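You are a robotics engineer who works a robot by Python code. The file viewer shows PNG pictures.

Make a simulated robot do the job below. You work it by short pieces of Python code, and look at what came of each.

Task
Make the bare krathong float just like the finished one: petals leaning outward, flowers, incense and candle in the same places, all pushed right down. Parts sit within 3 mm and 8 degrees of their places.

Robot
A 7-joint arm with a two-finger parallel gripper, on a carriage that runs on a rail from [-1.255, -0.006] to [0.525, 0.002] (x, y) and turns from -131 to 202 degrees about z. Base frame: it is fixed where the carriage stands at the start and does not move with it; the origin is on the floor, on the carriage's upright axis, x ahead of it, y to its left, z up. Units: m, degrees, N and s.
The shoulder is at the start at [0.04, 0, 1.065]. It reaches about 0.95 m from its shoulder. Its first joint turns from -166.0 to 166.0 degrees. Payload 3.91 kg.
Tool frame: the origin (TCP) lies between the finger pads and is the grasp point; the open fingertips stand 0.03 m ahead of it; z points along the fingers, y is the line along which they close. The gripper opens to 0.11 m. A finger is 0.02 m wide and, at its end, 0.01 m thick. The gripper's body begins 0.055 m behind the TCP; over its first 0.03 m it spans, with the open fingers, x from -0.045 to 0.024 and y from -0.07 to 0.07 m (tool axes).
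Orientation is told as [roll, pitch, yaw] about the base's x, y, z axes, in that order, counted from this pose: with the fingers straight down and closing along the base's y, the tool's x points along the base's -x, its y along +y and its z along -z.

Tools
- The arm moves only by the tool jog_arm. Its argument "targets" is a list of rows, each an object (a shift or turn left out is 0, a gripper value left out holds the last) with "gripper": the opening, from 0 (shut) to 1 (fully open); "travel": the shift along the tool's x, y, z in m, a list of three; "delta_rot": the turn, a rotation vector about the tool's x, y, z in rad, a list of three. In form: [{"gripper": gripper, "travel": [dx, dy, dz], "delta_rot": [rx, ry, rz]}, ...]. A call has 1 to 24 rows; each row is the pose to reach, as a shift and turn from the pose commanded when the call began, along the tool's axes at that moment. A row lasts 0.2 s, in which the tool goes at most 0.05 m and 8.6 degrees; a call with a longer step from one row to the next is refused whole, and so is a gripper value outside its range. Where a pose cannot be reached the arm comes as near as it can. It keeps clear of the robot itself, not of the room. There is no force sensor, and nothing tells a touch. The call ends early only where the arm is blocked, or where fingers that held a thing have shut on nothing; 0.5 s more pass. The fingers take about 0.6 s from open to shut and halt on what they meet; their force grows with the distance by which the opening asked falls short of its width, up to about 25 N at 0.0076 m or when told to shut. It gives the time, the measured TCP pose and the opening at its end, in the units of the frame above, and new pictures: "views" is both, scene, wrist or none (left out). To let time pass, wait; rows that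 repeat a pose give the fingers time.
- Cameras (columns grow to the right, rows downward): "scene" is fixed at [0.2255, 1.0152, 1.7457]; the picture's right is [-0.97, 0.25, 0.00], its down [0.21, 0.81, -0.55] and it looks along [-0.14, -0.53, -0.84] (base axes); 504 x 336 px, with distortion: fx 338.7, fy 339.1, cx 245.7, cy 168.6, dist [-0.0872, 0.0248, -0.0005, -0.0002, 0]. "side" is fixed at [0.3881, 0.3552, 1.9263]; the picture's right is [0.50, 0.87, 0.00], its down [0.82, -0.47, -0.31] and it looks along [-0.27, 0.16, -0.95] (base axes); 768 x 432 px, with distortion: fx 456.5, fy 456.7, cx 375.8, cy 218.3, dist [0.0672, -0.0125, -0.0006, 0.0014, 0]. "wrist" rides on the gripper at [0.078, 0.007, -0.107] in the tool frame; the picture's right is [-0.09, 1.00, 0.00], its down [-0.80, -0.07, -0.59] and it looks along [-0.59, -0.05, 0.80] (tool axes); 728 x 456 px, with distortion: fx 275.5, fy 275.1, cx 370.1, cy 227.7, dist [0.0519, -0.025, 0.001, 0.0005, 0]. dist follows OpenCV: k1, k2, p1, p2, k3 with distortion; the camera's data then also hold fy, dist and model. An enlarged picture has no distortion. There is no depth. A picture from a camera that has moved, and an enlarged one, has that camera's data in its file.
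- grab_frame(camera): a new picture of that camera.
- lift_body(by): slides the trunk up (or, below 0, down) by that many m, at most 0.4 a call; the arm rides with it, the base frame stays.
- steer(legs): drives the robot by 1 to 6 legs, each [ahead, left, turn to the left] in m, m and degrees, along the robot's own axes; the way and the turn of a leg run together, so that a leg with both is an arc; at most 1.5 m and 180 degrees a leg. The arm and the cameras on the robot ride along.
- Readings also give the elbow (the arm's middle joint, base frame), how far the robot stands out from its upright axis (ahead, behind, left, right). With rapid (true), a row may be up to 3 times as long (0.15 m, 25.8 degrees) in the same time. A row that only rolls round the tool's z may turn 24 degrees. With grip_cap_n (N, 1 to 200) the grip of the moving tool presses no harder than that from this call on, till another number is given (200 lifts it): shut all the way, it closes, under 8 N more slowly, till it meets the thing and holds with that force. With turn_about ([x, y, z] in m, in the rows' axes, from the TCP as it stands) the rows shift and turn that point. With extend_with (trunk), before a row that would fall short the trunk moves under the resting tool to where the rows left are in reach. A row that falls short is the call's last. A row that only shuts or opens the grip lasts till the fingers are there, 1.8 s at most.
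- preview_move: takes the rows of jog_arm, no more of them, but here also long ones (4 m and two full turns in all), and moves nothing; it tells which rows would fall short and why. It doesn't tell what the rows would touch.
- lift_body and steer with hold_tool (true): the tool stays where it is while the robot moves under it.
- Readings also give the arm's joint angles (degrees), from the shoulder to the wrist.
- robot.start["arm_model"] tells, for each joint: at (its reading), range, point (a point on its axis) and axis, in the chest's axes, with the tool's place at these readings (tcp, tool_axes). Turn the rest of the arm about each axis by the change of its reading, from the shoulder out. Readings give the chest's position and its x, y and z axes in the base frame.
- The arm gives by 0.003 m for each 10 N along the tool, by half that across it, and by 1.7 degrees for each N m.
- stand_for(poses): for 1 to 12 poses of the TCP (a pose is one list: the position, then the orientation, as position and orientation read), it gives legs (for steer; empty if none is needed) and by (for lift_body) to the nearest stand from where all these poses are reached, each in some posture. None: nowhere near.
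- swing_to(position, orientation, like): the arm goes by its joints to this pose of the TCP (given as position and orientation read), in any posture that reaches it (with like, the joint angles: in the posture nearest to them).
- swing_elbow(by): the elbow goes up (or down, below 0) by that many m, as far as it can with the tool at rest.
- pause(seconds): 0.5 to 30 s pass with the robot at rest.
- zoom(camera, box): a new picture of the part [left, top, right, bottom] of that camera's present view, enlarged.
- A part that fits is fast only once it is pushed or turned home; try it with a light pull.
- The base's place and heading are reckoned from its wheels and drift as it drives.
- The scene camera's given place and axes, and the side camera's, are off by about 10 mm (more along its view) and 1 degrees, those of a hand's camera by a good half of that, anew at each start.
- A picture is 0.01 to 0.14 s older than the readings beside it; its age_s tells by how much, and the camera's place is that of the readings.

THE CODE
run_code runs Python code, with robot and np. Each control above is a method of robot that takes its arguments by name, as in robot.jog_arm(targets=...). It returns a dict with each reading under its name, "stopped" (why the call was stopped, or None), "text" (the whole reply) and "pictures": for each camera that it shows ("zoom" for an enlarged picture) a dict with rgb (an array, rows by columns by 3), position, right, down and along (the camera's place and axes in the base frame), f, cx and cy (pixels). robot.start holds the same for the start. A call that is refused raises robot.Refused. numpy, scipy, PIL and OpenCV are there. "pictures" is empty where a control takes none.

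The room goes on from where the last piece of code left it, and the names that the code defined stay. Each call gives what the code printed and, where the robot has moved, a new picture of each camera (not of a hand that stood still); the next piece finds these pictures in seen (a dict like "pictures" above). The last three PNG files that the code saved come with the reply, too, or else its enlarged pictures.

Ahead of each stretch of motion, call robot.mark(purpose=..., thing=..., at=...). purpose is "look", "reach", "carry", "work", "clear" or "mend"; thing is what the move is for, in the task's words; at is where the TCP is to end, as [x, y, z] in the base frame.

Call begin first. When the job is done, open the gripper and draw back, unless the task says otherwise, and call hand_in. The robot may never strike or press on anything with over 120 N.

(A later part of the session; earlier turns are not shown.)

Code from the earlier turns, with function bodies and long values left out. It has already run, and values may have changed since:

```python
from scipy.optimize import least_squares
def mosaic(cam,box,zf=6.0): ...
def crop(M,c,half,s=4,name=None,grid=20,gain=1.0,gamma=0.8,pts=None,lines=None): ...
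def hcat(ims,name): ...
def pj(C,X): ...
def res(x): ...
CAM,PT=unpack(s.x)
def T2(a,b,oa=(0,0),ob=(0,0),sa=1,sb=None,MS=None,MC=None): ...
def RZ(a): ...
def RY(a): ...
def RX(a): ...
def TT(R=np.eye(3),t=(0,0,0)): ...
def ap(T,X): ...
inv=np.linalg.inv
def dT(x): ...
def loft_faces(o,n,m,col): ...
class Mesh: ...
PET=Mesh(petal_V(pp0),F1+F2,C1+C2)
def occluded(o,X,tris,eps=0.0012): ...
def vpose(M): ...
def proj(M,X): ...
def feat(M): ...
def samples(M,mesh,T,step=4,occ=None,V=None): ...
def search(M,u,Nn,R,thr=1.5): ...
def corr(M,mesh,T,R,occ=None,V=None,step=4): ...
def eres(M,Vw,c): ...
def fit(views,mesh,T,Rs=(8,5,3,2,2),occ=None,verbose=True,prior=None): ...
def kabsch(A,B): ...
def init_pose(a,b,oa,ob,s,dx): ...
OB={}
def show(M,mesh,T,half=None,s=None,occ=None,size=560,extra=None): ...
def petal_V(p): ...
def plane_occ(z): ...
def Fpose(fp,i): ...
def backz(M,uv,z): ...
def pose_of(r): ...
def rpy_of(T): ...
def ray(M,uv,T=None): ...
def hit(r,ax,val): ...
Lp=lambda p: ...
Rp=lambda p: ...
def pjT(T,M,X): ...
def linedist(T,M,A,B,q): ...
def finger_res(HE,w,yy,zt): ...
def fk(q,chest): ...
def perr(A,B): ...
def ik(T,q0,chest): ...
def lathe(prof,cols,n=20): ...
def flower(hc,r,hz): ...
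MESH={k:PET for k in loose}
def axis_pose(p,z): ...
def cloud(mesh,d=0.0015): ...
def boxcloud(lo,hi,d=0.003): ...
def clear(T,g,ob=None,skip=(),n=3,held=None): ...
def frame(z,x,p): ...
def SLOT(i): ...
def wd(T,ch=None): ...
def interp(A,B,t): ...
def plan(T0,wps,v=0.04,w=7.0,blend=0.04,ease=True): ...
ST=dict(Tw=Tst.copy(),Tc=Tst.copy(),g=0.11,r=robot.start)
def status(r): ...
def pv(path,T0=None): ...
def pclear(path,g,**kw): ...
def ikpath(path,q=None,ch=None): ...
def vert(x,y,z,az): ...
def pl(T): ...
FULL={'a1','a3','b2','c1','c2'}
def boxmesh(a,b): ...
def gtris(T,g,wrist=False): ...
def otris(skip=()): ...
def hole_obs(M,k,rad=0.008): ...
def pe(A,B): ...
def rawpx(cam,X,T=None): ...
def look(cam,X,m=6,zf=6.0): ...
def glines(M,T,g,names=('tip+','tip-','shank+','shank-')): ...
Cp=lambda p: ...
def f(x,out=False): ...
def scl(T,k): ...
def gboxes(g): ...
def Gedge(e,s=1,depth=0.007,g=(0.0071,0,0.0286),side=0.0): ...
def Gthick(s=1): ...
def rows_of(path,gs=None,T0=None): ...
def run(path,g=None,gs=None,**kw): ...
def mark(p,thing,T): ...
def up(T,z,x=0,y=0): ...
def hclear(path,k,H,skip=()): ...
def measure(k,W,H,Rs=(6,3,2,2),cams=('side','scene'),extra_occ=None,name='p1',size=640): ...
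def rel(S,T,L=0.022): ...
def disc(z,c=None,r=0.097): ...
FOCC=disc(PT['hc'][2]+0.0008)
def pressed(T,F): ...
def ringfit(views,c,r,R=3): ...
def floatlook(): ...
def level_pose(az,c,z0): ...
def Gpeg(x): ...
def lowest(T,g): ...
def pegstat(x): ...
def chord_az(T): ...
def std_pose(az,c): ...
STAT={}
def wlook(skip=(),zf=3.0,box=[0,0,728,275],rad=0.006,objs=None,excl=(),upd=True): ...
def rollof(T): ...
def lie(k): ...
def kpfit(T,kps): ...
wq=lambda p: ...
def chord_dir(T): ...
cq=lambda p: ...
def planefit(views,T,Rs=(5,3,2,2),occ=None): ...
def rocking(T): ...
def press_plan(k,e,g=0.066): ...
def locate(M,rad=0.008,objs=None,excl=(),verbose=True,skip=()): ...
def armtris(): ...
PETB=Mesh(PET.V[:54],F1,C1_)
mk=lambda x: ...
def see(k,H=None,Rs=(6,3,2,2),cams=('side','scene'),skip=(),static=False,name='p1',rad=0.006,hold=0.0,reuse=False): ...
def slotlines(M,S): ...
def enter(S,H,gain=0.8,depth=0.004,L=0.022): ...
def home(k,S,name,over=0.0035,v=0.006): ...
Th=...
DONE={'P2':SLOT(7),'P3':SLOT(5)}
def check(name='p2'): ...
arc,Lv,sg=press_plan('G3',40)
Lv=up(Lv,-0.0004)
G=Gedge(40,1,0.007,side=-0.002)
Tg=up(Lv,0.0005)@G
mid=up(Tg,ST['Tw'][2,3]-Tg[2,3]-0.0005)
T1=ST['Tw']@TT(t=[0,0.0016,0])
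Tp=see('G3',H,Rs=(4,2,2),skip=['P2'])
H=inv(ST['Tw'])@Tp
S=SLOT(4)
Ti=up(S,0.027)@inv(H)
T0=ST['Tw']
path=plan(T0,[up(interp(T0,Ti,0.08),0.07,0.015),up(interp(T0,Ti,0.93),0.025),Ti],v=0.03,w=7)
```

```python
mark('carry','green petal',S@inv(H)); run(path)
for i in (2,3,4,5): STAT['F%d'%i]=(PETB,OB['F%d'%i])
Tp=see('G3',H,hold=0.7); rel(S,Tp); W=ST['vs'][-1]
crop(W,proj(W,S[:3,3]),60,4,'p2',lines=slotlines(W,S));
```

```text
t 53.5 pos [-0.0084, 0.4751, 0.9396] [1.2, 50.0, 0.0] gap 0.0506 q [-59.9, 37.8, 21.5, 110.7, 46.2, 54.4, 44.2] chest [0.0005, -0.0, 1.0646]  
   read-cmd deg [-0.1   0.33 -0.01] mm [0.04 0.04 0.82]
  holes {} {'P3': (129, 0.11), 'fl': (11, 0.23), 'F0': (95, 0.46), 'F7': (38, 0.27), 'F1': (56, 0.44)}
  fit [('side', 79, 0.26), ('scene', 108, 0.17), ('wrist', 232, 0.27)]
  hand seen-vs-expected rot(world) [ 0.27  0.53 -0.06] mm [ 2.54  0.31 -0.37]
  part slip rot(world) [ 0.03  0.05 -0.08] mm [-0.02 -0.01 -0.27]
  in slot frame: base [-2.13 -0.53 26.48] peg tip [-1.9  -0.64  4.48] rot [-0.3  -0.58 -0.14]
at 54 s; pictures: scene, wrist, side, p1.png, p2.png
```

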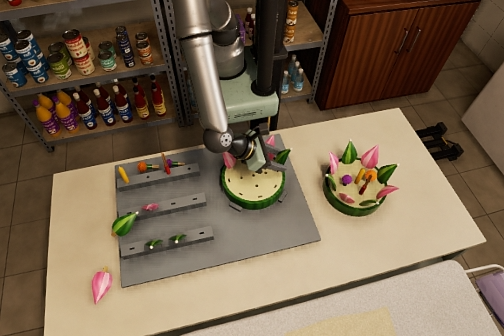

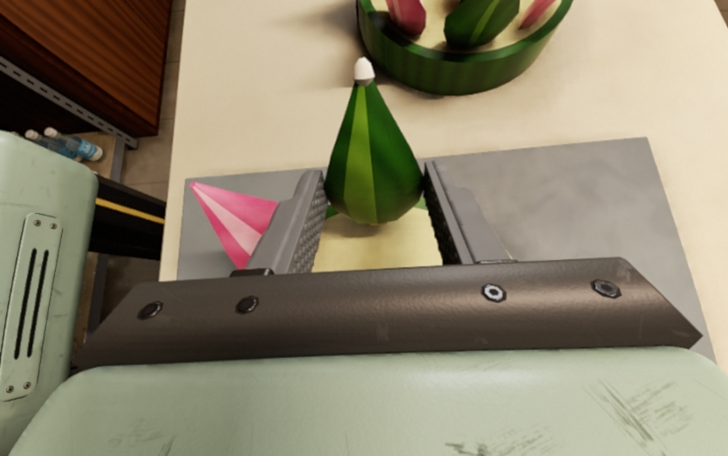

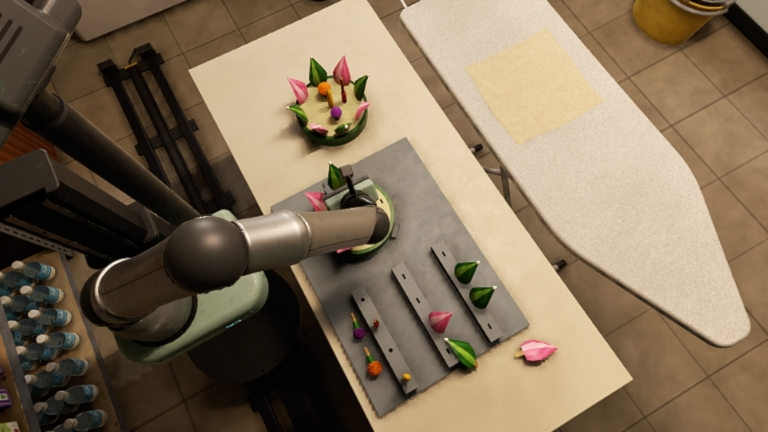

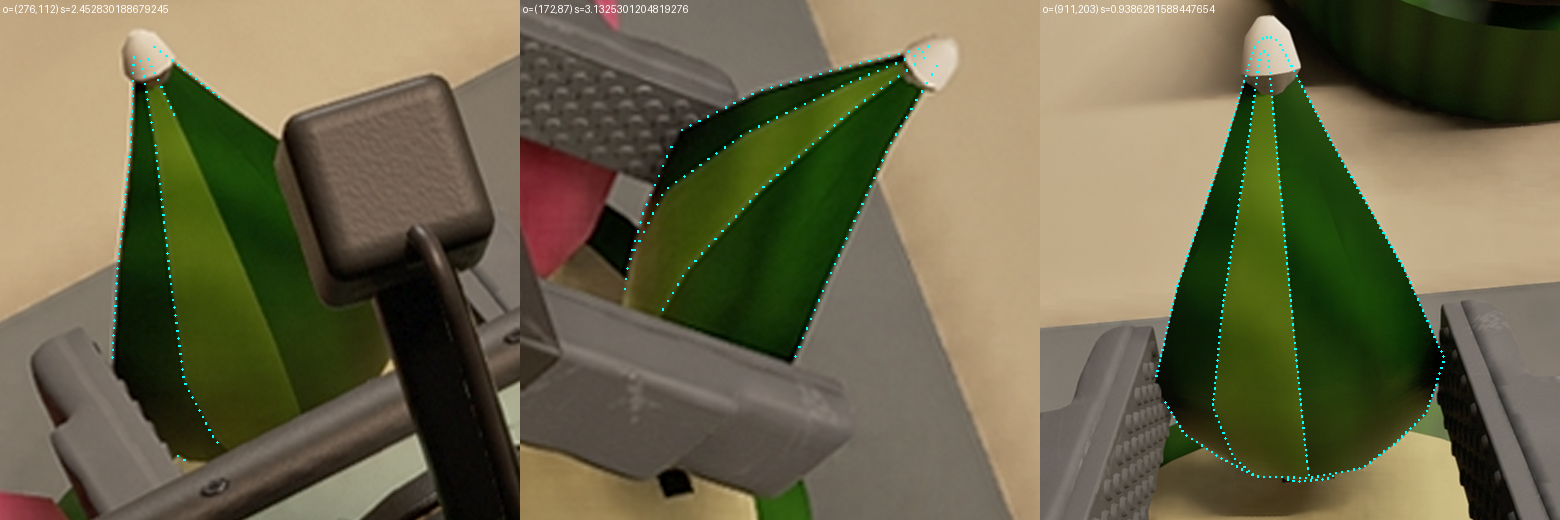

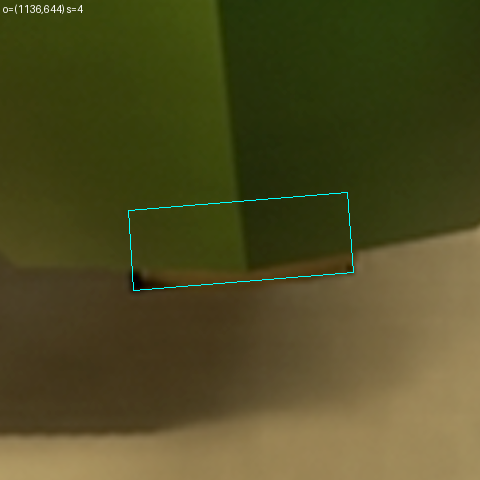

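```python
def mouth(k,S,h=0.0016,L=0.022,hold=0.7):
    H=inv(ST['Tw'])@OB[k]; run(plan(ST['Tw'],[up(S,L+h)@inv(H)],v=0.003,ease=False))
    Tp=see(k,H,hold=hold,Rs=(4,2,2)); rel(S,Tp,L); return ap(inv(S)@Tp,[0,0,-L])
def start_in(k,S,gain=0.8,depth=0.0035,L=0.022):
    H=inv(ST['Tw'])@OB[k]; run(enter(S,H,gain,depth,L)); Tp=see(k,H,hold=0.3); rel(S,Tp,L); return ap(inv(S)@Tp,[0,0,-L])
e=mouth('G3',S)
if np.abs(e[:2]).max()<0.0012: e=start_in('G3',S)
```

```text
t 54.4 pos [-0.0102, 0.4738, 0.936] [1.0, 49.4, -0.2] gap 0.0506 q [-60.4, 37.9, 21.4, 110.8, 46.0, 53.8, 44.5] chest [0.0004, 0.0002, 1.0646]  
   read-cmd deg [-0.36  0.31 -0.01] mm [ 0.74 -0.97 -0.06]
  holes {} {'P3': (135, 0.12), 'fl': (11, 0.13), 'F0': (84, 0.43), 'F7': (27, 0.24), 'F1': (49, 0.35)}
  fit [('side', 77, 0.23), ('scene', 110, 0.17), ('wrist', 233, 0.23)]
  hand seen-vs-expected rot(world) [ 0.14  0.02 -0.16] mm [ 0.71  0.42 -0.7 ]
  part slip rot(world) [-0.    0.05 -0.01] mm [ 0.01 -0.01 -0.  ]
  in slot frame: base [-0.71 -0.55 22.9 ] peg tip [-0.68 -0.61  0.9 ] rot [-0.14 -0.07 -0.18]
t 55.1 pos [-0.0119, 0.4749, 0.9331] [1.0, 49.4, -0.2] gap 0.0506 q [-60.4, 38.4, 21.4, 110.9, 46.1, 53.3, 44.1] chest [0.0004, 0.0002, 1.0646]  
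   read-cmd deg [-0.36  0.31 -0.01] mm [-0.46  0.64  1.36]
  holes {} {'P3': (143, 0.12), 'fl': (9, 0.23), 'F0': (76, 0.38), 'F7': (27, 0.28), 'F1': (45, 0.37)}
  fit [('side', 78, 0.24), ('scene', 107, 0.17), ('wrist', 227, 0.24)]
  hand seen-vs-expected rot(world) [-0.05  0.06  0.  ] mm [-0.26  0.36  0.54]
  part slip rot(world) [-0.   -0.04  0.02] mm [ 0.    0.   -0.04]
  in slot frame: base [ 0.14 -0.4  19.01] peg tip [ 0.18 -0.43 -2.99] rot [-0.09 -0.09 -0.15]
at 55 s; pictures: scene, wrist, side, p1.png
```

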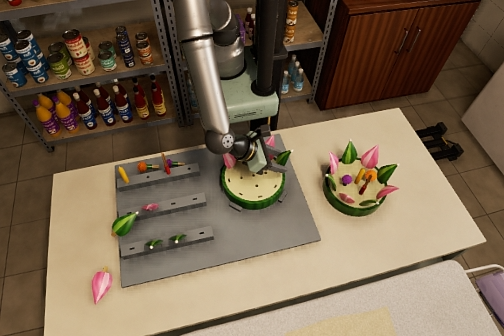

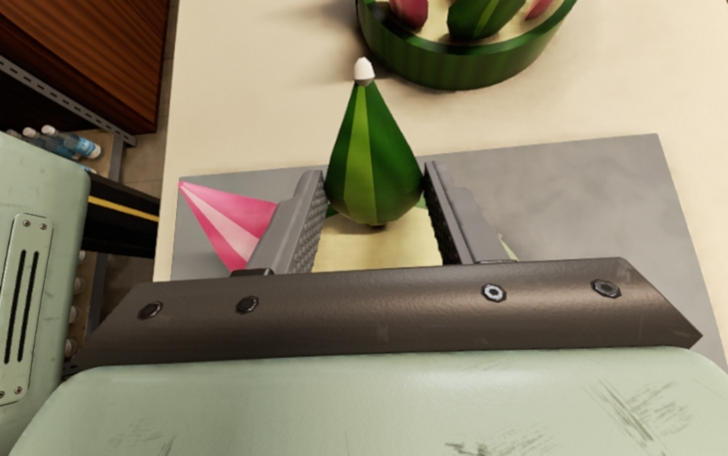

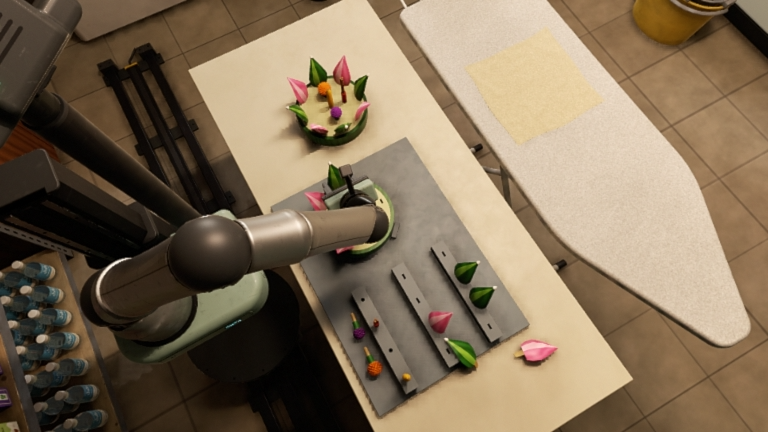

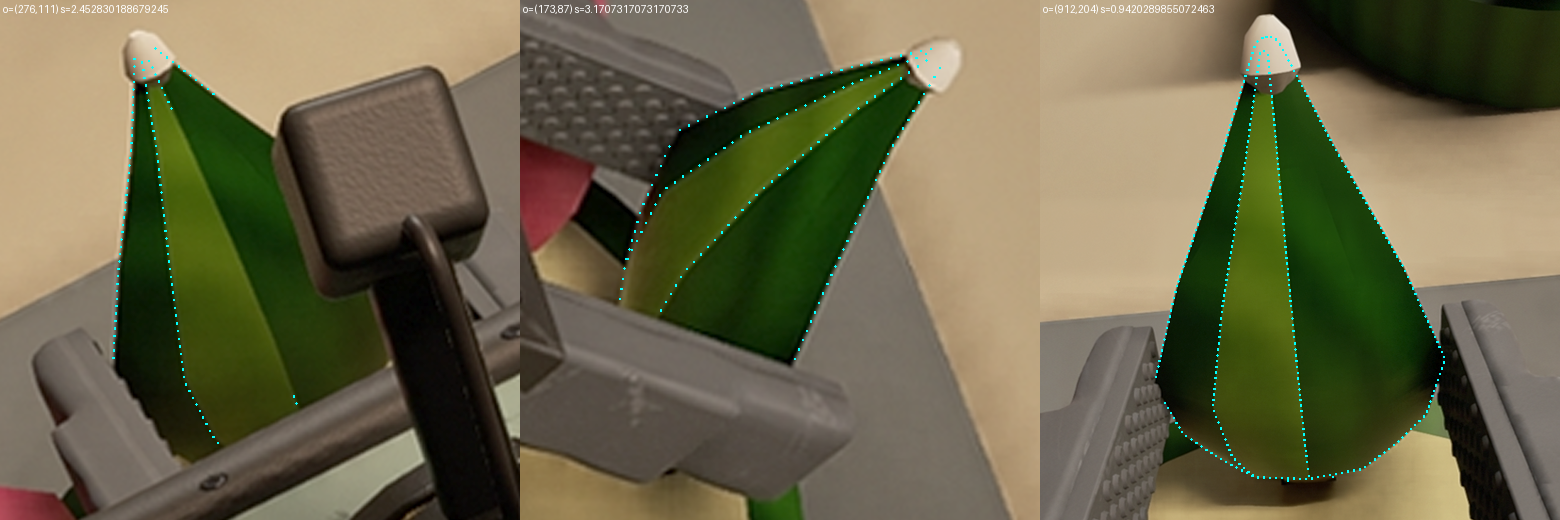

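```python
LEAN=inv(SLOT(5))@OB['P3']
FULL.add('s4'); Tp=home('G3',S,'green petal')
def release_edge(k,S,name,g=0.0568):
    T0=ST['Tw']; Tb=T0@TT(t=[0.003,0,-0.03]); path=[T0]+plan(T0,[Tb],v=0.014); print([clear(T,g,n=1,skip=[k]) for T in path])
    mark('clear',name,Tb); run(path,g=g); OB[k]=S@LEAN; DONE[k]=S
if abs((inv(S)@Tp)[2,3])<0.001:
    release_edge('G3',S,'green petal')
    for s_ in (1,-1):
        Tg=OB['P0']@Gthick(s_); Th=Tg@TT(t=[0,0,-0.085]); print(s_,wd(Th,np.array([0,0,1.065])))
        path=plan(ST['Tw'],[up(interp(ST['Tw'],Th,0.25),0.07),Th],v=0.04,w=7.5); pclear(path,0.05); pv(path+[Tg]); q=ikpath(path)
        p2=plan(Th,[up(SLOT(3),0.03)@Gthick(s_)]); ikpath(p2,q); print(len(p2))
```

```text
t 56.5 pos [-0.0111, 0.4755, 0.9125] [0.7, 49.1, -0.4] gap 0.0506 q [-60.6, 40.7, 21.3, 110.8, 46.1, 51.5, 42.8] chest [0.0004, 0.0001, 1.0645]  
   read-cmd deg [-0.33  0.07  0.14] mm [0.13 1.53 0.01]
  holes {} {'P3': (201, 0.11), 'fl': (8, 0.11), 'F0': (39, 0.41), 'F1': (8, 0.2)}
  fit [('side', 73, 0.28), ('scene', 108, 0.17), ('wrist', 204, 0.26)]
  hand seen-vs-expected rot(world) [-0.09 -0.32 -0.04] mm [ 0.17 -0.05 -0.67]
  part slip rot(world) [ 0.01 -0.09 -0.05] mm [0.08 0.01 0.07]
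  in slot frame: base [-0.45 -0.02 -0.66] peg tip [ -0.6   -0.   -22.65] rot [ 0.04  0.38 -0.14]
[[(1.3, 'P3', 'tip-')], [(1.5, 'P3', 'tip-')], [(4.4, 'P3', 'tip-')], [(8.8, 'P3', 'tip-')], [(12.0, 'P3', 'tip-')]]
t 58.2 pos [0.0105, 0.4757, 0.9351] [0.8, 49.0, 0.1] gap 0.0556 q [-59.0, 38.3, 20.4, 109.7, 44.0, 55.7, 44.2] chest [0.0004, 0.0001, 1.0646]  
   read-cmd deg [-0.05 -0.02 -0.19] mm [1.41 2.07 1.06]
1 0.743
path 12 [((22.7, 'P0', 'tip+'), 10), ((24.1, 'P0', 'tip+'), 11), ((30.5, 'P3', 'tip-'), 0)]
every row is in reach
ik [-64.  75.  -2.  17. -11. 113.  61.] err 0.0
ik [-100.   46.    1.   78.  -15.   77.   62.] err 0.0
11
-1 0.743
path 24 [((18.4, 'P0', 'tip-'), 21), ((21.9, 'P0', 'tip-'), 22), ((23.9, 'P3', 'tip-'), 0)]
would fall short: row 7, 8, 9, 10, 11, 12, 13 (row 7: joint 6 at its end (1 is at the shoulder); short by 0.007 m and 3.0 degrees; another posture of the arm reaches the last pose; with extend_with the robot looks for a place from which the rows are in reach)
ik [ -64.   75.   -3.   17.  -10.  113. -119.] err 15.7
ik [-100.   46.    1.   78.  -15.   77. -118.] err 0.0
11
at 58 s; pictures: scene, wrist, side, p1.png
```

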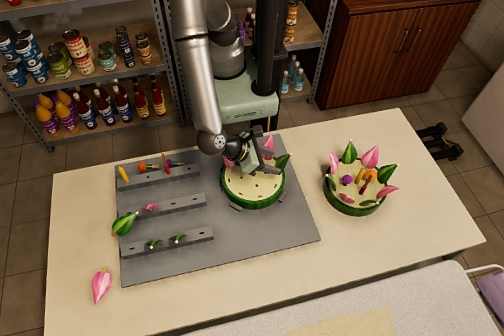

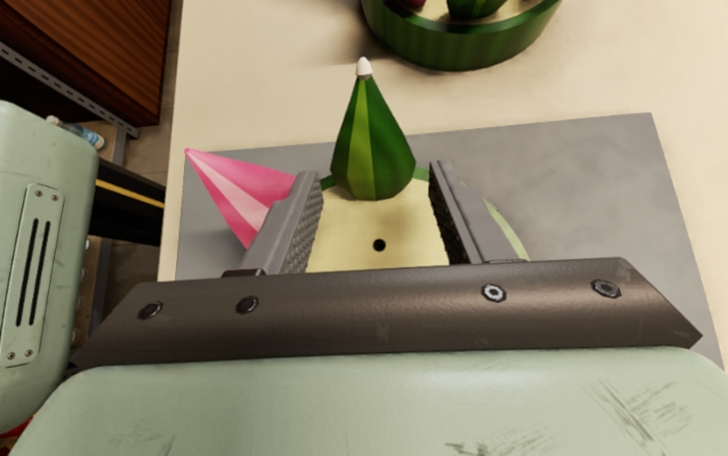

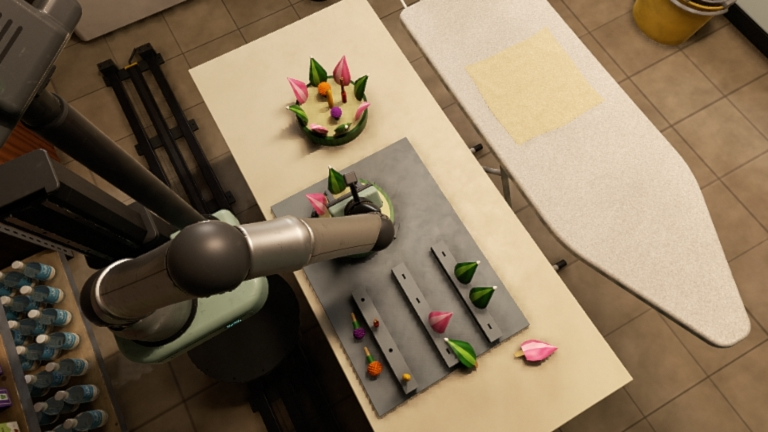

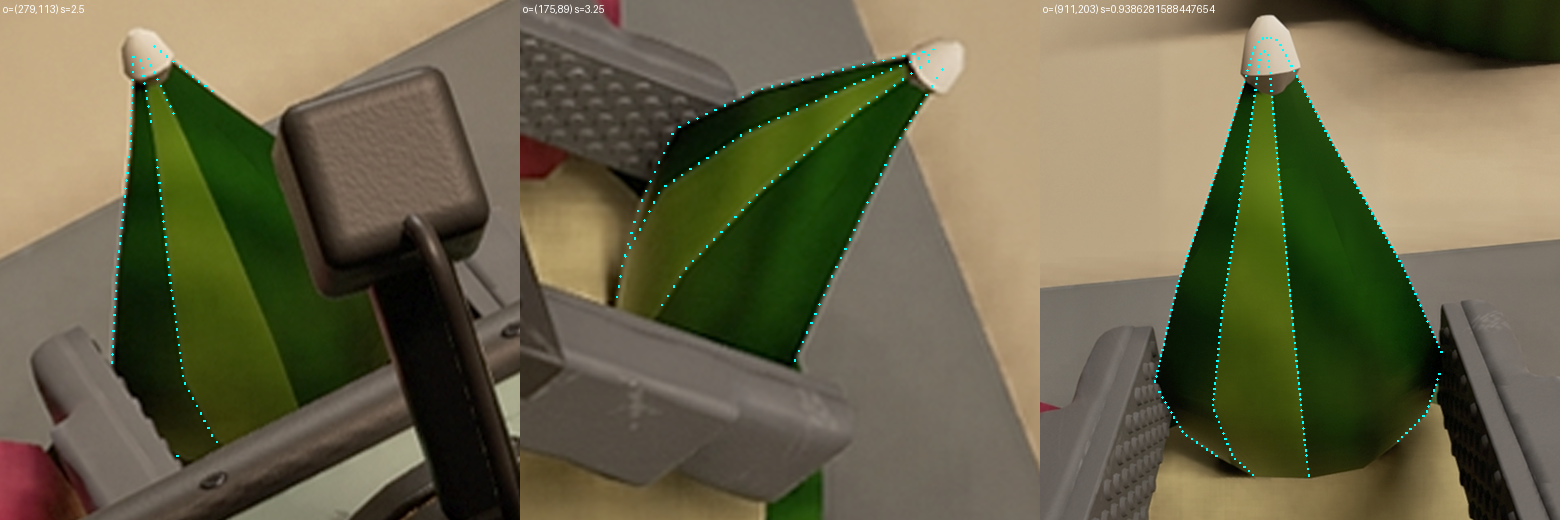

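```python
Tg=OB['P0']@Gthick(1); Th=up(Tg@TT(t=[0.040,0,0]),0.02)
path=plan(ST['Tw'],[up(interp(ST['Tw'],Th,0.25),0.055,0,0.02),Th],v=0.04,w=7.5); pclear(path,0.05); pv(path+[Tg]); q=ikpath(path+[Tg]); print([clear(T,0.04,n=1) for T in path])
```

```text
path 10 [((17.1, 'P0', 'tip+'), 9), ((25.6, 'P0', 'tip+'), 8), ((32.4, 'P3', 'tip-'), 0)]
every row is in reach
ik [-63.  64.  -1.  50. -11.  90.  65.] err 0.0
[[(35.7, 'P3', 'tip-')], [(63.7, 'float', 'tip+')], [(74.0, 'P2', 'tip-')], [(61.6, 'P2', 'tip-')], [(69.0, 'P2', 'tip-')], [(73.2, 'rb', 'tip+')], [(52.7, 'rb', 'tip+')], [(35.8, 'rb', 'tip+')], [(23.0, 'P0', 'tip+')], [(12.6, 'P0', 'tip+')]]
at 58 s; pictures: scene, wrist, side
```

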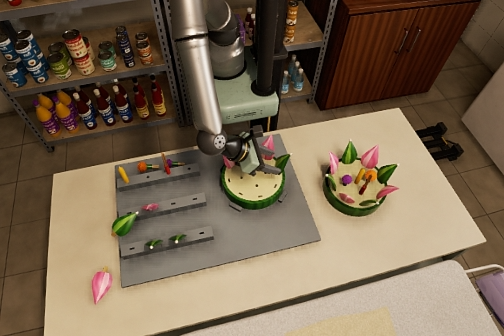

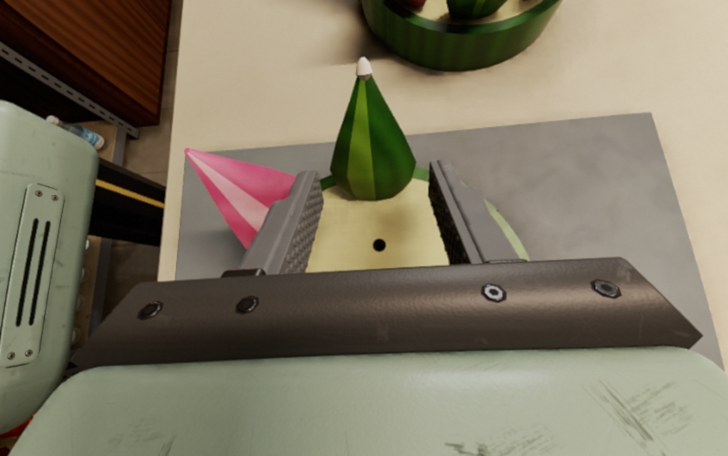

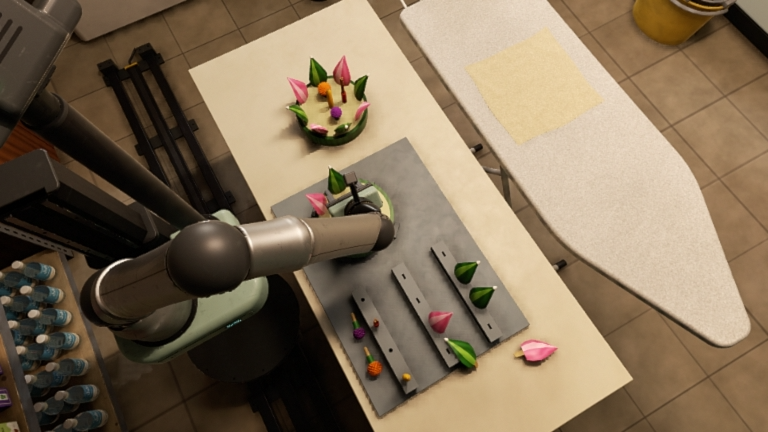

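```python
mark('reach','pink petal',Tg); run(path,g=0.042)
Tp=see('P0',static=True,Rs=(3,2)); FV=check()
```

```text
t 60.7 pos [0.3234, 0.5249, 0.9196] [-27.5, 0.2, 0.3] gap 0.0418 q [-68.9, 58.6, -7.2, 58.8, -5.6, 87.7, 64.9] chest [0.0004, -0.0, 1.0644]  
   read-cmd deg [ 0.01  0.5  -0.  ] mm [1.29 0.91 1.77]
  holes {'a0': 0.2, 'a2': 1.1, 'b1': 1.2} {'P0': (85, 0.59), 'G1': (179, 0.34), 'G2': (43, 0.74), 'ra': (39, 0.18), 'rb': (35, 0.25), 'rc': (19, 0.69)}
  fit [('side', 171, 0.12), ('scene', 0, None), ('wrist', 103, 0.46)]
  hand seen-vs-expected rot(world) [-0.24  0.55  0.01] mm [-2.65  1.82  1.04]
  part moved rot(world) [-0.17  0.05  0.17] mm [-0.04  0.07 -0.25]
P2  fit [('side', 0, None), ('scene', 146, 0.08)]
  in slot frame: base [0.24 0.61 1.86] peg tip [ -0.9    0.53 -20.11] rot [-0.2   2.98 -0.01]
P3  fit [('side', 170, 0.07), ('scene', 156, 0.08)]
  in slot frame: base [ 0.44  1.13 -0.24] peg tip [  0.21   1.12 -22.24] rot [0.   0.6  4.82]
G3  fit [('side', 154, 0.14), ('scene', 123, 0.14)]
  in slot frame: base [-0.37  1.05 -0.76] peg tip [ -0.56   1.03 -22.76] rot [-0.04  0.51  0.42]
side {'hc': [0.06, -0.62], 'ho': [0.05, -0.86], 'hi': [-0.22, -0.57], 's1': [-0.27, -0.25], 's2': [-0.46, -0.58], 's3': [-0.37, -0.94]}
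scene {'hc': [0.09, -0.6], 'ho': [0.05, -0.81], 'hi': [-0.18, -0.57], 'hp': [0.08, -0.36], 's0': [0.09, -0.13], 's1': [-0.21, -0.26], 's2': [-0.39, -0.53], 's3': [-0.3, -0.89], 's6': [0.46, -0.66]}
at 61 s; pictures: scene, wrist, side, p1.png
```

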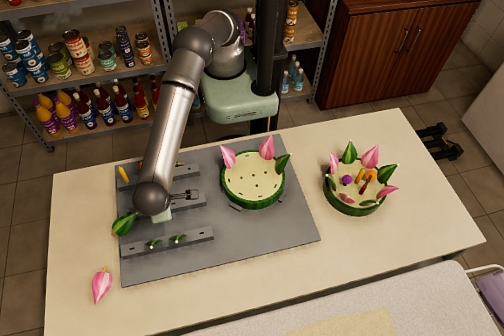

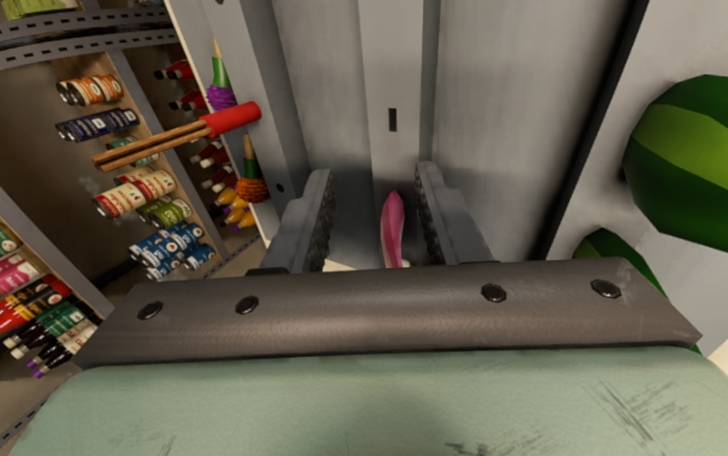

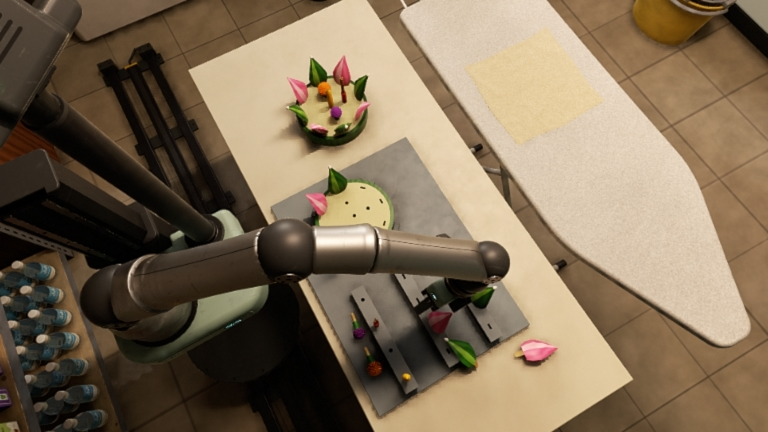

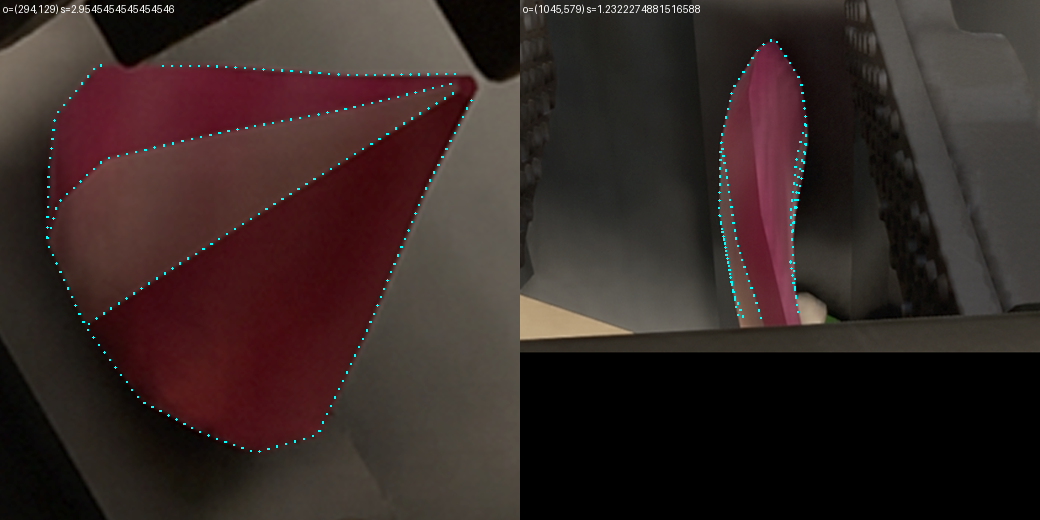

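```python
FK=[k for k in PT if k[0] in 'hs']; PT0={k:PT[k].copy() for k in FK}; FL0=STAT['fl'][1].copy(); FLY=[0.0]
def SLOT(i): return TT(RZ(-0.37+FLY[0]+45*i),PT['s%d'%i])
def HOLE(k): return TT(RZ(-0.37+FLY[0]),PT[k])
WHERE={'P2':'s7','P3':'s5','G3':'s4'}
def TARGET(h): return SLOT(int(h[1])) if h[0]=='s' else HOLE(h)
def refloat(FV):
    A=[];B=[]
    for M in FV:
        for k in FK:
            if k in FULL: continue
            v=hole_obs(M,k,0.004)
            if v: A.append(PT0[k]); B.append(backz(M,v[1],PT0[k][2]))
    if len(A)<2: print('  float: too few holes',len(A)); return
    A=np.array(A);B=np.array(B); c=PT0['hc']; mv=lambda x:TT(t=c+[x[1]/1000,x[2]/1000,0])@TT(RZ(x[0]))@TT(t=-c)
    s=least_squares(lambda x:np.r_[(ap(mv(x),A)-B)[:,:2].ravel()*1000,(x[0]-FLY[0])*0.3],[FLY[0],0,0],loss='soft_l1',f_scale=0.08); FLY[0]=s.x[0]
    for k in FK: PT[k]=ap(mv(s.x),PT0[k])
    STAT['fl']=(STAT['fl'][0],mv(s.x)@FL0); print('  float turn, shift',s.x.round(2),'n',len(A),'res',np.abs(s.fun).max().round(2))
def check(FV=None):
    FV=FV or floatlook(); refloat(FV)
    for k,h in WHERE.items():
        oc=np.concatenate([gtris(ST['Tw'],ST['g']),otris([k]),FOCC,armtris()])
        n=[len(samples(M,MESH[k],OB[k],4,oc)[0]) for M in FV]
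        if min(n)>30:
            T=fit(FV,MESH[k],OB[k],Rs=(5,3,2,1.5),occ=oc,verbose=False); print(k,h,n,end=''); rel(TARGET(h),T); OB[k]=T
        else: print(k,h,n,'hidden')
    return FV
check(FV)
Tg=OB['P0']@Gthick(1); path=plan(ST['Tw'],[up(Tg@TT(t=[0.012,0,0]),0.003),Tg],v=0.016,blend=0.006); print([clear(T,0.032,n=1) for T in path])
gs=list(np.linspace(0.036,0.026,len(path)))
run(path+[Tg],gs=gs+[0.0])
H=inv(Gthick(1)); Tp=see('P0',H,hold=0.1); H=inv(ST['Tw'])@Tp; rel(TT(RZ(89.63),PT['b2']),Tp)
```

```text
float turn, shift [ 0.35  0.05 -0.59] n 15 res 0.11
P2 s7 [0, 147] hidden
P3 s5 [170, 145]  in slot frame: base [ 0.05  0.21 -0.26] peg tip [ -0.18   0.2  -22.26] rot [-0.    0.61  4.45]
G3 s4 [161, 130]  in slot frame: base [-0.31  0.   -0.77] peg tip [ -0.51  -0.01 -22.77] rot [-0.04  0.5   0.07]
[[(9.7, 'P0', 'tip+')], [(6.8, 'P0', 'tip+')], [(7.3, 'P0', 'tip+')], [(6.5, 'rb', 'tip+')], [(5.5, 'rb', 'tip+')]]
t 62.5 pos [0.3644, 0.5243, 0.8976] [-27.3, -0.8, 0.6] gap 0.0142 q [-66.0, 63.1, -8.0, 53.1, -6.8, 87.6, 62.1] chest [0.0004, 0.0001, 1.0644]  
   read-cmd deg [-0.12 -0.01  0.11] mm [0.17 1.49 0.17]
  holes {'a2': 0.0, 'b1': 1.1} {'G2': (134, 0.66), 'ra': (59, 0.21), 'rb': (19, 0.6)}
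  fit [('side', 39, 0.21), ('scene', 0, None), ('wrist', 159, 0.47)]
  hand seen-vs-expected rot(world) [ 0.15 -0.62  0.32] mm [-1.27  0.55  0.44]
  part slip rot(world) [-0.26  0.56 -0.45] mm [ 1.1  -0.8  -0.15]
  in slot frame: base [ 0.12 -0.31 -0.33] peg tip [ -0.88  -0.36 -22.31] rot [-0.12  2.6  -0.04]
at 63 s; pictures: scene, wrist, side, p1.png
```

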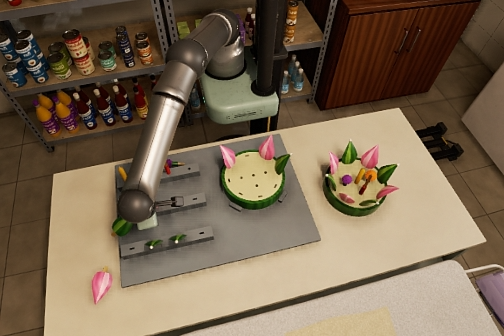

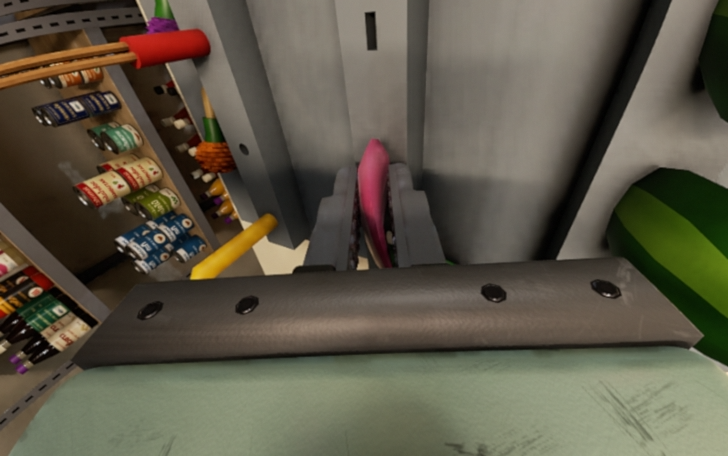

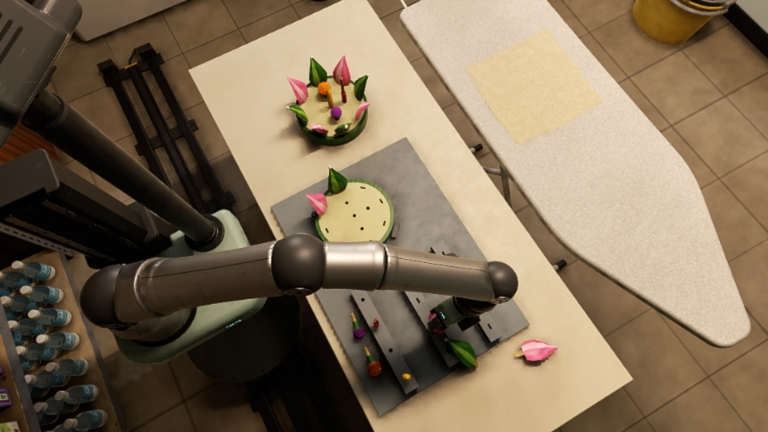

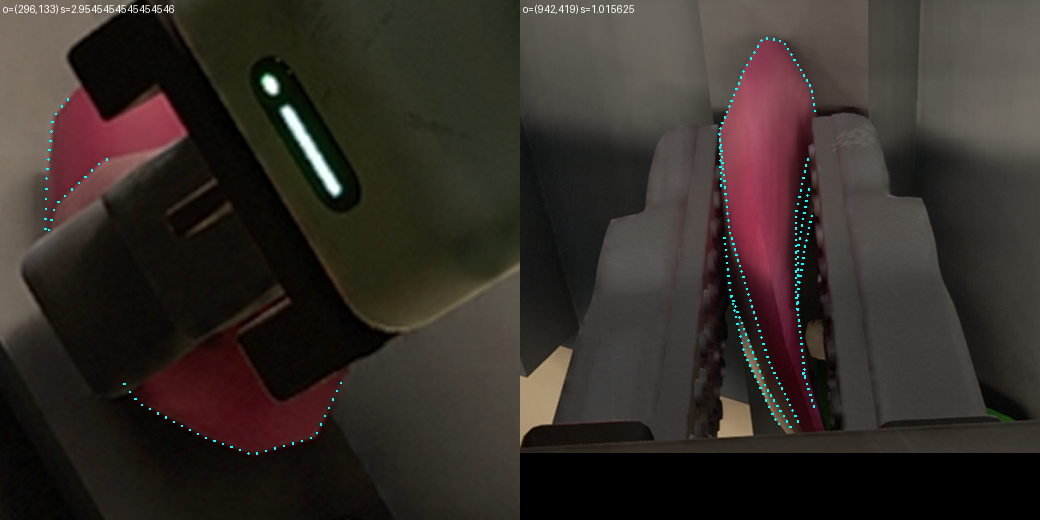

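```python
S=SLOT(3); Ti=up(S,0.029)@inv(H); T0=ST['Tw']; Sr=TT(RZ(89.63),PT['b2'])
A1=up(Sr,0.006)@TT(RY(1.2))@inv(H); A2=up(Sr,0.026)@TT(RY(0.8))@inv(H)
p1=plan(T0,[A1,A2],v=0.008,blend=0,ease=False)
p2=plan(A2,[up(interp(A2,Ti,0.05),0.035),up(interp(A2,Ti,0.93),0.02,0.003,0.012),Ti],v=0.035,w=7,blend=0.03)
path=p1+p2; pclear(path,0.015,skip=['P0']); hclear(path,'P0',H); pv(path)
mark('carry','pink petal',S@inv(H)); run(path); FULL.discard('b2')
Tp=see('P0',H,hold=0.1); rel(S,Tp); W=ST['vs'][-1]
crop(W,proj(W,S[:3,3]),80,4,'p2',lines=slotlines(W,S));
```

```text
path 17 [((12.5, 'rb', 'tip+'), 0), ((19.1, 'rb', 'tip+'), 1), ((25.9, 'rb', 'tip+'), 2)]
held 1rb 1rb 1rb 4rb 19rb 39rb 40rb 40rb 40rb 40rb 37float 26float 26float 26float 25float 14float 7float
every row is in reach
t 66.4 pos [-0.0073, 0.5371, 0.9407] [-24.7, -0.8, 45.8] gap 0.0141 q [-98.1, 44.6, 4.1, 81.8, -17.8, 75.0, 63.7] chest [0.0004, 0.0002, 1.0644]  
   read-cmd deg [-0.14 -0.12  0.33] mm [2.65 1.75 0.58]
  holes {'hc': 0.6, 'hp': 0.5, 's0': 0.4, 's6': 0.8, 'a0': 0.5, 'a2': 0.2, 'b0': 0.3, 'b1': 0.3} {'P2': (190, 0.65), 'P3': (77, 0.54), 'G3': (102, 0.44), 'ra': (55, 0.26), 'rb': (37, 0.37), 'fl': (142, 0.36)}
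  fit [('side', 87, 0.25), ('scene', 33, 0.44), ('wrist', 147, 0.62)]
  hand seen-vs-expected rot(world) [ 0.1  -0.16 -0.21] mm [ 2.93  0.63 -1.17]
  part slip rot(world) [0.02 0.04 0.32] mm [-0.19  0.05  0.04]
  in slot frame: base [-1.49 -2.5  27.89] peg tip [-1.49 -2.56  5.89] rot [-0.17 -0.    0.11]
at 66 s; pictures: scene, wrist, side, p1.png, p2.png
```

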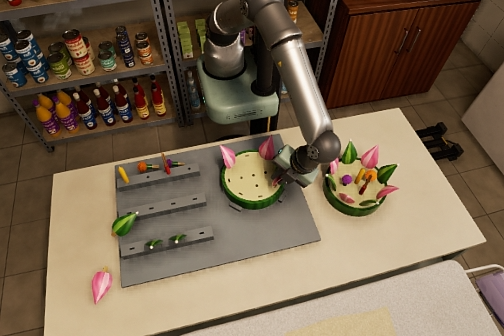

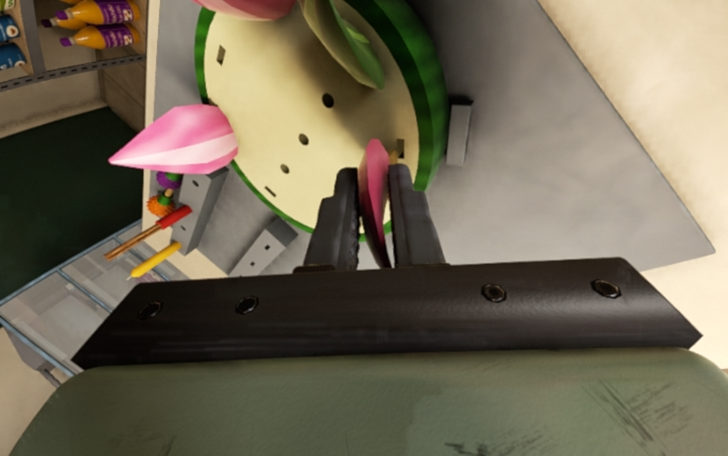

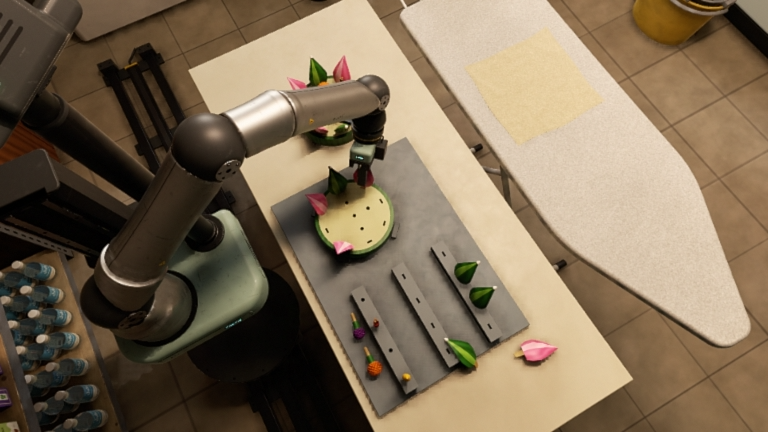

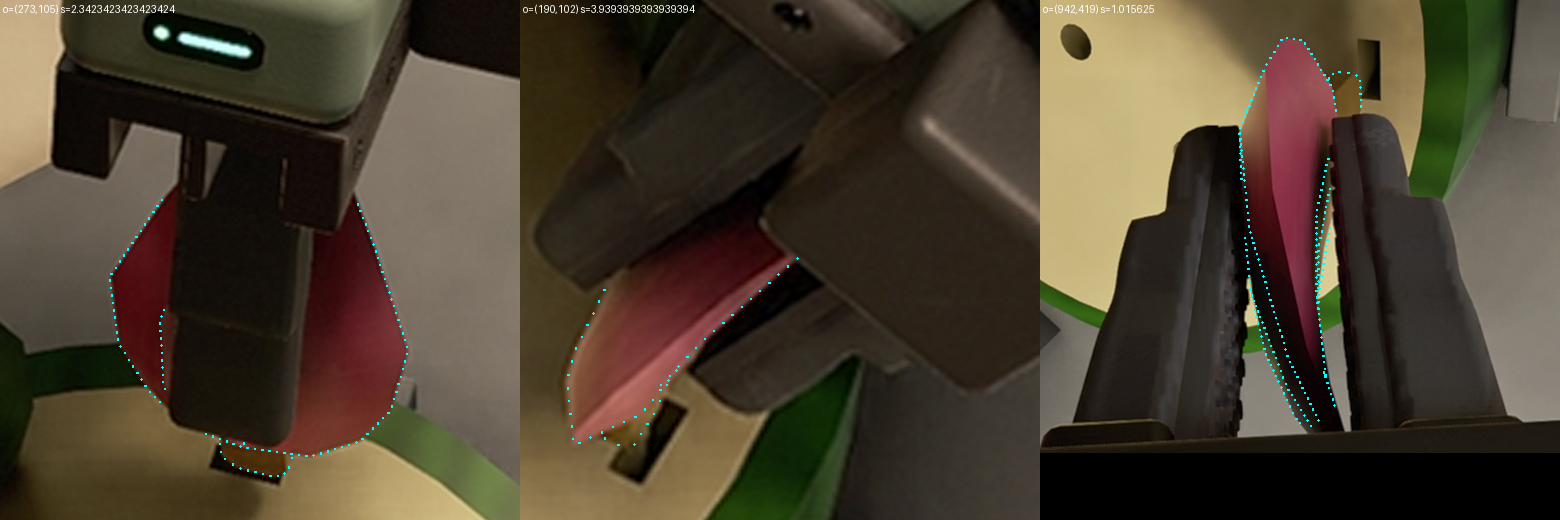

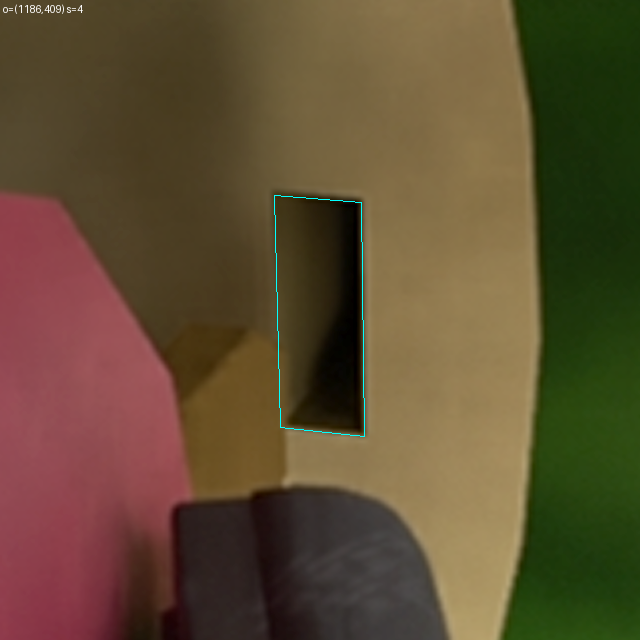

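```python
FULL.add('s3')
e=mouth('P0',S,h=0.002,hold=0.3)
if np.abs(e[:2]).max()<0.0013: e=start_in('P0',S)
```

```text
t 67.0 pos [-0.0115, 0.5359, 0.936] [-25.0, -0.3, 45.8] gap 0.0141 q [-98.2, 45.0, 4.3, 81.7, -17.6, 75.2, 63.9] chest [0.0004, 0.0002, 1.0644]  
   read-cmd deg [0.16 0.14 0.09] mm [ 1.11  1.19 -0.31]
  holes {'hc': 0.6, 'hp': 0.5, 's0': 0.3, 's6': 0.7, 'a0': 0.5, 'a2': 0.0, 'b0': 0.4, 'b1': 0.3} {'P2': (189, 0.63), 'P3': (96, 0.47), 'G3': (118, 0.42), 'ra': (56, 0.23), 'rb': (32, 0.4), 'fl': (144, 0.28)}
  fit [('side', 89, 0.24), ('scene', 33, 0.47), ('wrist', 145, 0.7)]
  hand seen-vs-expected rot(world) [-0.39  0.05  0.07] mm [-0.39 -0.62 -0.08]
  part slip rot(world) [ 0.13 -0.04 -0.  ] mm [-0.04  0.01 -0.03]
  in slot frame: base [-0.3   0.94 23.95] peg tip [-0.37  1.02  1.95] rot [0.19 0.18 0.07]
t 67.6 pos [-0.0105, 0.5367, 0.9333] [-25.0, -0.3, 45.8] gap 0.0141 q [-98.1, 45.4, 4.2, 81.7, -17.6, 74.9, 63.9] chest [0.0004, 0.0001, 1.0644]  
   read-cmd deg [0.16 0.14 0.09] mm [1.77 1.2  2.34]
  holes {'hc': 0.6, 'hp': 0.5, 's0': 0.3, 's6': 0.8, 'a0': 0.6, 'a2': 0.1, 'b0': 0.5, 'b1': 0.3} {'P2': (194, 0.63), 'P3': (90, 0.43), 'G3': (117, 0.4), 'ra': (55, 0.23), 'rb': (32, 0.38), 'fl': (147, 0.28)}
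  fit [('side', 84, 0.29), ('scene', 28, 0.43), ('wrist', 143, 0.63)]
  hand seen-vs-expected rot(world) [-0.01 -0.   -0.02] mm [ 0.97 -0.11  2.16]
  part slip rot(world) [-0.08 -0.    0.02] mm [0.08 0.01 0.  ]
  in slot frame: base [-0.82 -0.53 20.67] peg tip [-0.92 -0.43 -1.33] rot [0.25 0.25 0.07]
at 68 s; pictures: scene, wrist, side, p1.png
```

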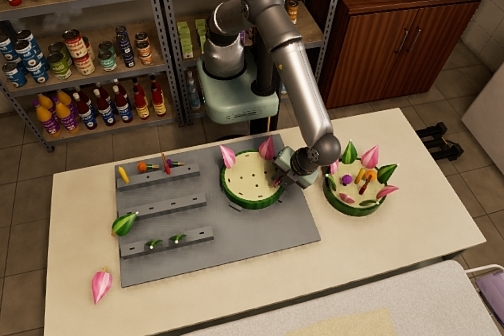

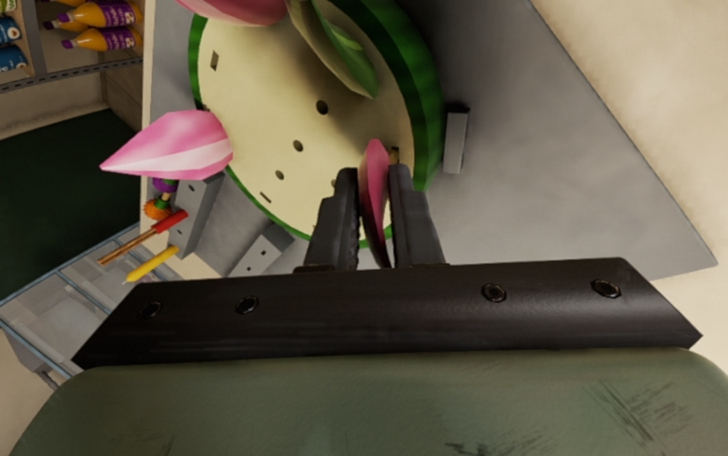

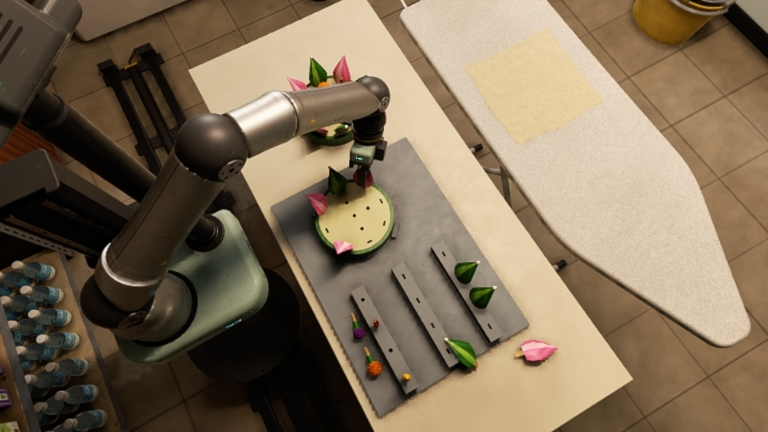

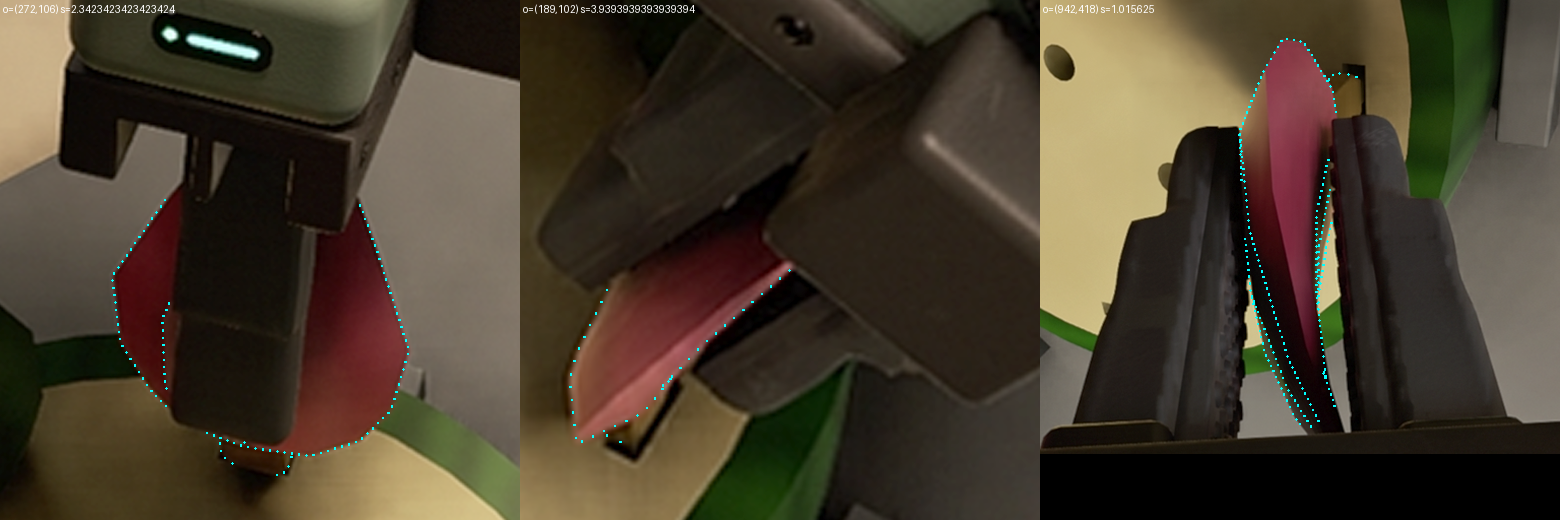

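```python
Wz=mosaic('wrist',[340,120,455,190],zf=6); Wz['T']=ST['vs'][-1]['T']; Wz['k']=2
pl_=[proj(Wz,ap(OB['P0'],PET.V[[a,b]])) for a,b,_,_ in PET.E if a>=54]
hcat([crop(Wz,proj(Wz,S[:3,3]),110,3.5,gamma=0.6),crop(Wz,proj(Wz,S[:3,3]),110,3.5,gamma=0.6,lines=slotlines(Wz,S)+[(l,(255,0,0)) for l in pl_]),crop(ST['vs'][0],proj(ST['vs'][0],S[:3,3]),30,6,lines=slotlines(ST['vs'][0],S))],'p1')
refloat(floatlook())
```

```text
float turn, shift [ 0.34  0.03 -0.59] n 14 res 0.09
at 68 s; pictures: p1.png
```

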